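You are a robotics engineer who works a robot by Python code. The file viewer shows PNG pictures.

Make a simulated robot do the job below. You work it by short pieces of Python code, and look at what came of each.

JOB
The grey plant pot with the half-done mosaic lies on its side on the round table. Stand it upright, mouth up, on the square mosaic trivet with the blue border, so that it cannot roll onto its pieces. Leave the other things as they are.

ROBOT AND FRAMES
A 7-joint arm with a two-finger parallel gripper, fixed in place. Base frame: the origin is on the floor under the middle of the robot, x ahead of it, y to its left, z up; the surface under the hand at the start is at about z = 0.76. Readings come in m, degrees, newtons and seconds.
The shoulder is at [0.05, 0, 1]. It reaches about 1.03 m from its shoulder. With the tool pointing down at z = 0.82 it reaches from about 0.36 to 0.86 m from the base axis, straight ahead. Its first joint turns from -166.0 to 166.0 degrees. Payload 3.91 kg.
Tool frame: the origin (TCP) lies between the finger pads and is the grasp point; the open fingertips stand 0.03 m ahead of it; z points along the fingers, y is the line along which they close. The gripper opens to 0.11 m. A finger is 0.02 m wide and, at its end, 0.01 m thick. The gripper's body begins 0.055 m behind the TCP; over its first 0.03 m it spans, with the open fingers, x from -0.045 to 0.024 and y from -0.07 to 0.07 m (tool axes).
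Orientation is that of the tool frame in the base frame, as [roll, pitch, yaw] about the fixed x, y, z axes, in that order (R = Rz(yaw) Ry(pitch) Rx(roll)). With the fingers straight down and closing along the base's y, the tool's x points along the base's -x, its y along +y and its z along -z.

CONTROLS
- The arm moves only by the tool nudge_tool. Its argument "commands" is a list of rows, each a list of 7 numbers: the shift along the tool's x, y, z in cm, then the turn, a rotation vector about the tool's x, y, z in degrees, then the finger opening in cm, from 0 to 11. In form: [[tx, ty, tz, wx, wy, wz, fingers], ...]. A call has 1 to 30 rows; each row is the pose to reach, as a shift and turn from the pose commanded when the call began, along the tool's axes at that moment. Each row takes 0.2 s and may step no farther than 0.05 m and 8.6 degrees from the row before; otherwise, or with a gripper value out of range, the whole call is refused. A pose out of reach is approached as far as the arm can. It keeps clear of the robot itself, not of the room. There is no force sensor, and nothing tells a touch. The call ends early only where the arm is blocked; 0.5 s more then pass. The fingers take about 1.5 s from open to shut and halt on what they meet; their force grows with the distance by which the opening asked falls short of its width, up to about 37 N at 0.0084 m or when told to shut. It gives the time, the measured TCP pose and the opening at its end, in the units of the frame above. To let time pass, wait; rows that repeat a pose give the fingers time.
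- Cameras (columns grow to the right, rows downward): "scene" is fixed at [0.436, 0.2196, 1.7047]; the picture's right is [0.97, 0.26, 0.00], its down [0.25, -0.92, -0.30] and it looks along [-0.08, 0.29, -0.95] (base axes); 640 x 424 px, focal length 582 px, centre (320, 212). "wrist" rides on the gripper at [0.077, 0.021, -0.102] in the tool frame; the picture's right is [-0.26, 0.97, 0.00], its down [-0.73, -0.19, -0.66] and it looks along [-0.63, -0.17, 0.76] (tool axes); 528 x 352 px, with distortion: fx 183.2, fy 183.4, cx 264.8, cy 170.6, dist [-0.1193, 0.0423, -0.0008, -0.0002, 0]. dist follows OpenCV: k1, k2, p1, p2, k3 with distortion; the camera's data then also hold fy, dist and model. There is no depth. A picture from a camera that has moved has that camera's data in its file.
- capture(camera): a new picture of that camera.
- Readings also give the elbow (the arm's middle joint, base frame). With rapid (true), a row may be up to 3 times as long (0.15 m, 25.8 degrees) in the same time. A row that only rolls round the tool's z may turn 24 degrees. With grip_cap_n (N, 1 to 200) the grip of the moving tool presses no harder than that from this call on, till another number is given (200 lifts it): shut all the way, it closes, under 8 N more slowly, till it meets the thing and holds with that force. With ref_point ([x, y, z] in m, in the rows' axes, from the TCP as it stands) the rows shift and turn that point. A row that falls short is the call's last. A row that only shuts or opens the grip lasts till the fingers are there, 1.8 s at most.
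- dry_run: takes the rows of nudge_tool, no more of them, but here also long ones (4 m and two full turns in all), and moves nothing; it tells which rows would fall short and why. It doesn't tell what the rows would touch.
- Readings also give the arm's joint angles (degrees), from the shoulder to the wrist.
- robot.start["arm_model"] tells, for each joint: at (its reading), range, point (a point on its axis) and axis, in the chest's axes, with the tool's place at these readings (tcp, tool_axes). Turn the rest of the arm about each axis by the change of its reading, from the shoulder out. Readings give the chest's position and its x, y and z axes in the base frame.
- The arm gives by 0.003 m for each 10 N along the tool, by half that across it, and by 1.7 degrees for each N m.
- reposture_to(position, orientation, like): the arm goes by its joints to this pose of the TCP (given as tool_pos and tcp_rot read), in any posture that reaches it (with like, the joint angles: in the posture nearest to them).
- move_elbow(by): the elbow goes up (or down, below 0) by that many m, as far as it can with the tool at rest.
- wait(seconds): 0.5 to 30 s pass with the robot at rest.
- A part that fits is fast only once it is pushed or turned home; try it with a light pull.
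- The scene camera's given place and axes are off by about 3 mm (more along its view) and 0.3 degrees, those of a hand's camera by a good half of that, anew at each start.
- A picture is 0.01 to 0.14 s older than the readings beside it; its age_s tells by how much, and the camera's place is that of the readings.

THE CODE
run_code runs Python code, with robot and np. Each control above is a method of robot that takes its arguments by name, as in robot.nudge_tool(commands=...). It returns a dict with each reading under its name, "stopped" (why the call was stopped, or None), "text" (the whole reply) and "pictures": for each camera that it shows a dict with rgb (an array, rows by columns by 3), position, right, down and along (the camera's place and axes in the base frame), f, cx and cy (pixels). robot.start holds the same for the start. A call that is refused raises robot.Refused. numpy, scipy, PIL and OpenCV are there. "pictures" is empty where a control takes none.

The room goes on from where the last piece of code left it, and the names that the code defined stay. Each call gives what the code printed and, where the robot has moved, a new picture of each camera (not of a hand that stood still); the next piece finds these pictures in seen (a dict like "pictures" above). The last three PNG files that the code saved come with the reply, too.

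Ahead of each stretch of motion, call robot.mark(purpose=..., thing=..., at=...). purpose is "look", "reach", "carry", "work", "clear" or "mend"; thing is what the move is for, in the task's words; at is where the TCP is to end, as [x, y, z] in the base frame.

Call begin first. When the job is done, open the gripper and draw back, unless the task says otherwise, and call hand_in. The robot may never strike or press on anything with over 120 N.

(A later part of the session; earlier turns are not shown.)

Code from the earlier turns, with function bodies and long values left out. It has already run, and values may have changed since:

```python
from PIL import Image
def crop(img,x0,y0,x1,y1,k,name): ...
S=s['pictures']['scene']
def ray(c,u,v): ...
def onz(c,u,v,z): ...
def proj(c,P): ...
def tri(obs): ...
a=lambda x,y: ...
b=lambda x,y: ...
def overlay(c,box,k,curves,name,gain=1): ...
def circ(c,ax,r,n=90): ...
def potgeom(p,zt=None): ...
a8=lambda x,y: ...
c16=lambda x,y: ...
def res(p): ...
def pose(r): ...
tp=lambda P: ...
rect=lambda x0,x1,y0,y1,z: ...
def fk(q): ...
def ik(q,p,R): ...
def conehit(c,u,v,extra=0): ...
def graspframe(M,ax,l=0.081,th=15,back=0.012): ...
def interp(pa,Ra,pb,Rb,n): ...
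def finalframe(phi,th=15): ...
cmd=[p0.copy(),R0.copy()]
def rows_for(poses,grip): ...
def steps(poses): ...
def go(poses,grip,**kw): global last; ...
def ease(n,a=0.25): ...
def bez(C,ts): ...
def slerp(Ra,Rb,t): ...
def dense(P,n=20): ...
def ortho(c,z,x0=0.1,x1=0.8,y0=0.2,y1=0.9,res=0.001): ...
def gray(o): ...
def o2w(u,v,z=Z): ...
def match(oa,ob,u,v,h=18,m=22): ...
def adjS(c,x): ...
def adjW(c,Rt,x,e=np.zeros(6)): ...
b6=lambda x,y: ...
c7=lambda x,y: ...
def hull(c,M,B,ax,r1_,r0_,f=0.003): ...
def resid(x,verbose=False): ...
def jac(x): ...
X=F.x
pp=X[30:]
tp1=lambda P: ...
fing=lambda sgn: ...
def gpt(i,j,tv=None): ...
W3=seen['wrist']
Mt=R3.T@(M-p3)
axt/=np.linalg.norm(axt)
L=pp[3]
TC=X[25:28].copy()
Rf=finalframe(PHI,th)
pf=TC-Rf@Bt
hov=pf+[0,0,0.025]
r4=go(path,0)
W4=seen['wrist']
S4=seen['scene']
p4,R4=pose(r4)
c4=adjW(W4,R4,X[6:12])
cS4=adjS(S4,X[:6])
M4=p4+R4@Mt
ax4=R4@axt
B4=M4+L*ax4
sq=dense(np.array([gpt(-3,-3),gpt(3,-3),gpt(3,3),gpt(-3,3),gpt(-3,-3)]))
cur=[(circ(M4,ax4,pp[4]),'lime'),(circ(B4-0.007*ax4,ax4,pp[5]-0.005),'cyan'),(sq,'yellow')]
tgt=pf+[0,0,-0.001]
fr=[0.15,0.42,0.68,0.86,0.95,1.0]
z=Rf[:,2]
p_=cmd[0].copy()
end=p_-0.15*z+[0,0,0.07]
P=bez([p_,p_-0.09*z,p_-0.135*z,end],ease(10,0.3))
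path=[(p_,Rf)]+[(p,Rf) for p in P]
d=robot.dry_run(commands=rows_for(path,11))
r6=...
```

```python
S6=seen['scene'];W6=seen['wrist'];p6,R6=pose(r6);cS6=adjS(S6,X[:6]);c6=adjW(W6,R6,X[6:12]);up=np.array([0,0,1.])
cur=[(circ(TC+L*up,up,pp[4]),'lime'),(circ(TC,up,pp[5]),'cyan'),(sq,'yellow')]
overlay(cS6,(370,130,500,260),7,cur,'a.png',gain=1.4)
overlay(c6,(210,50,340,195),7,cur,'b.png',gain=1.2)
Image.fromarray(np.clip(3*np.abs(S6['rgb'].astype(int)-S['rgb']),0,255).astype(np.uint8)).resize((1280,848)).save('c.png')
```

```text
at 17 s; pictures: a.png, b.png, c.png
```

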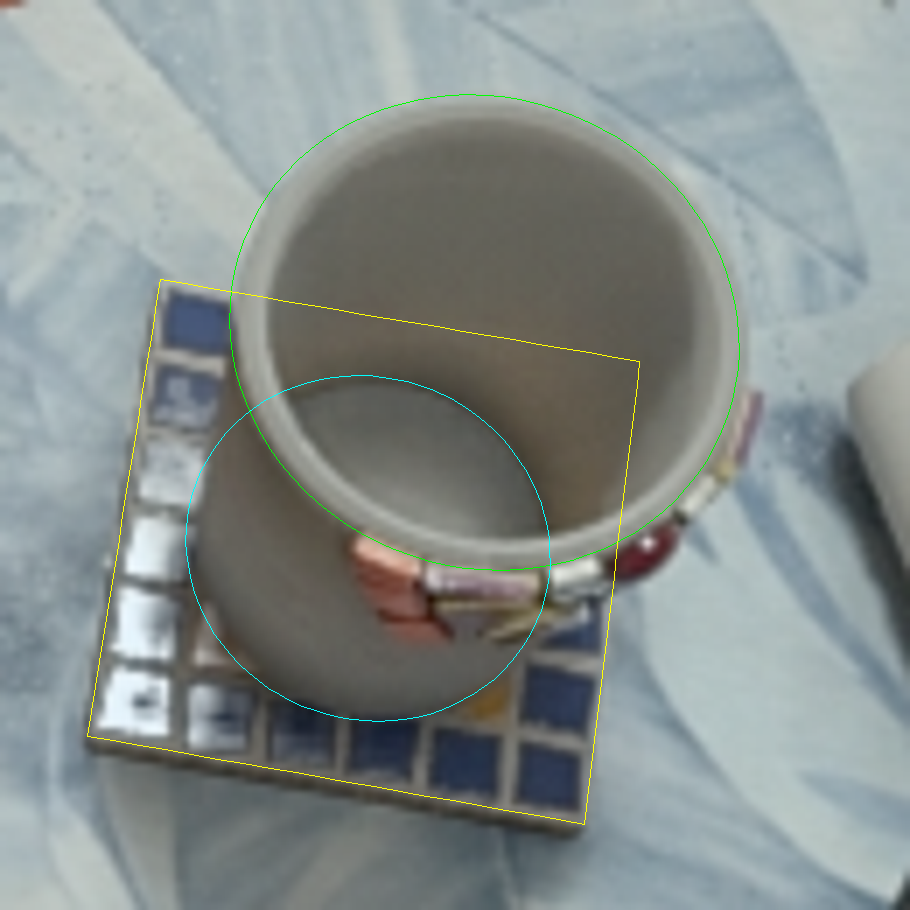

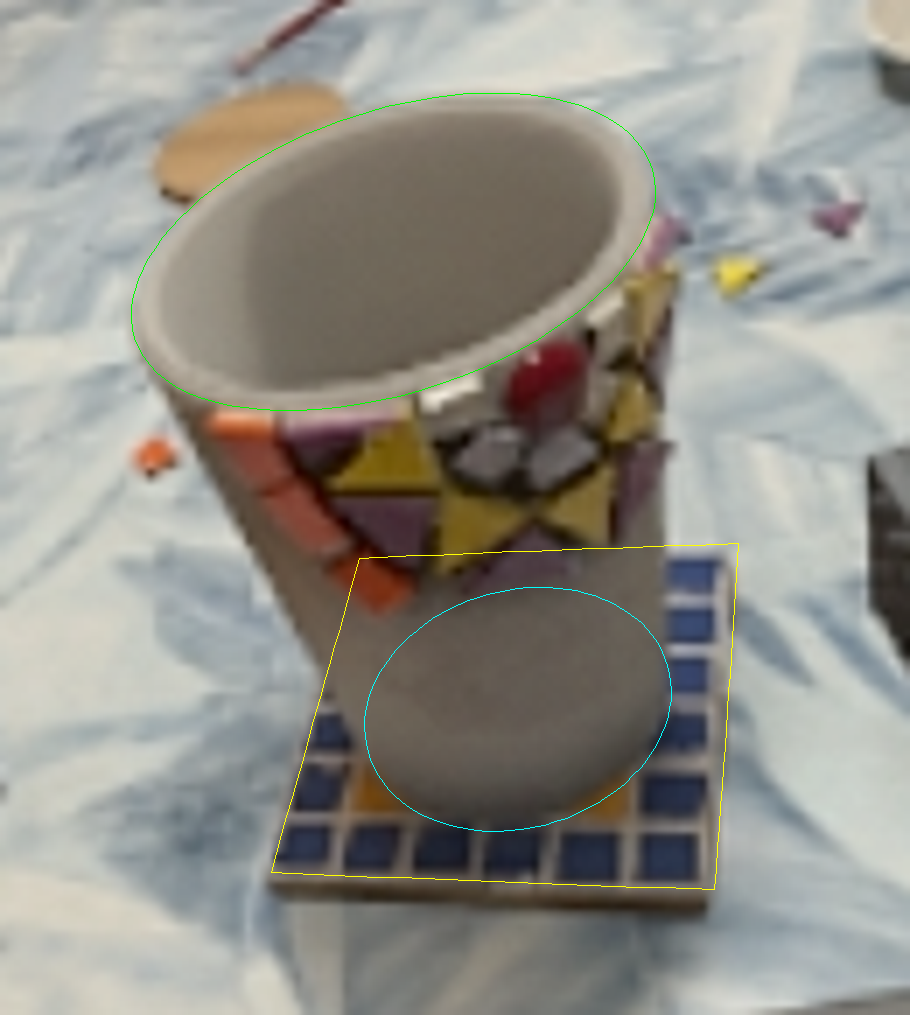

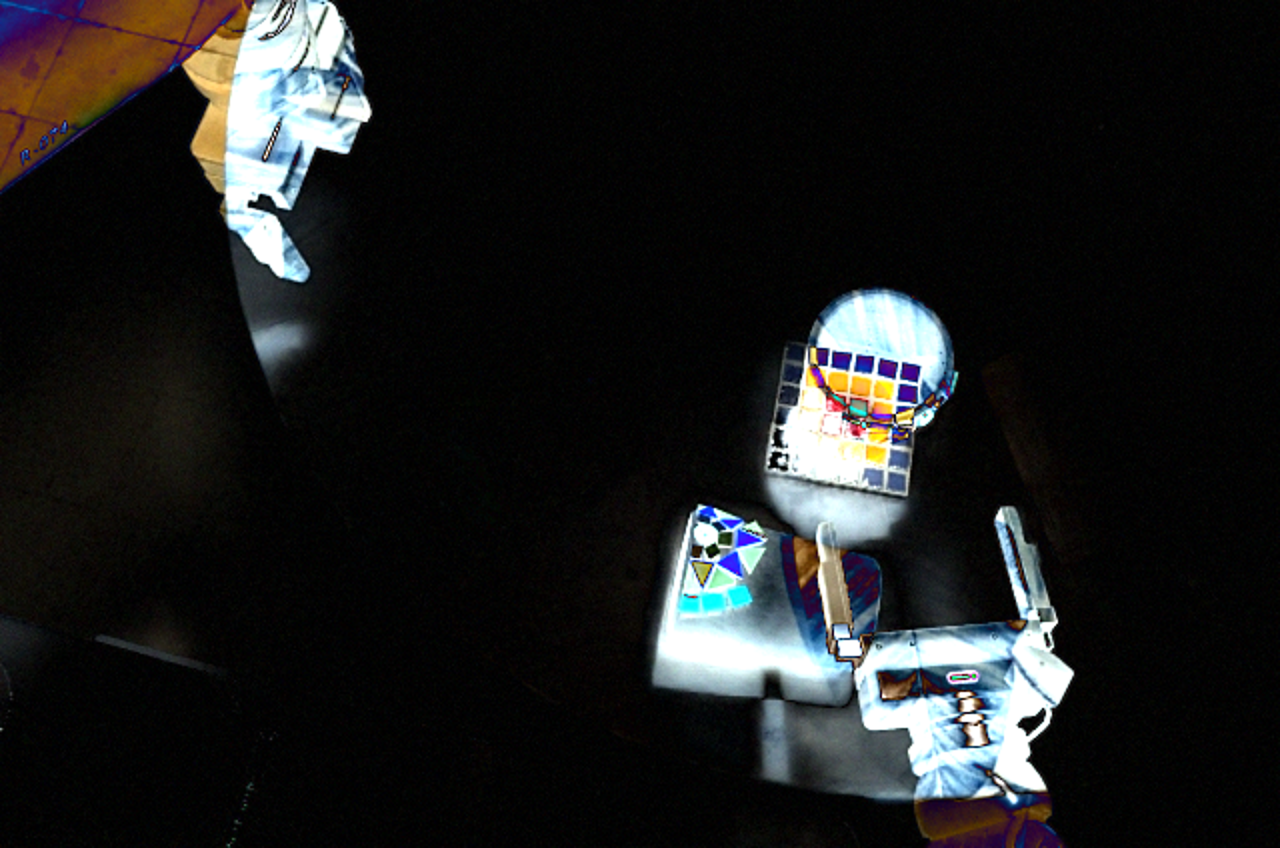

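Request:
hand_in()

```text
Handed in.
```

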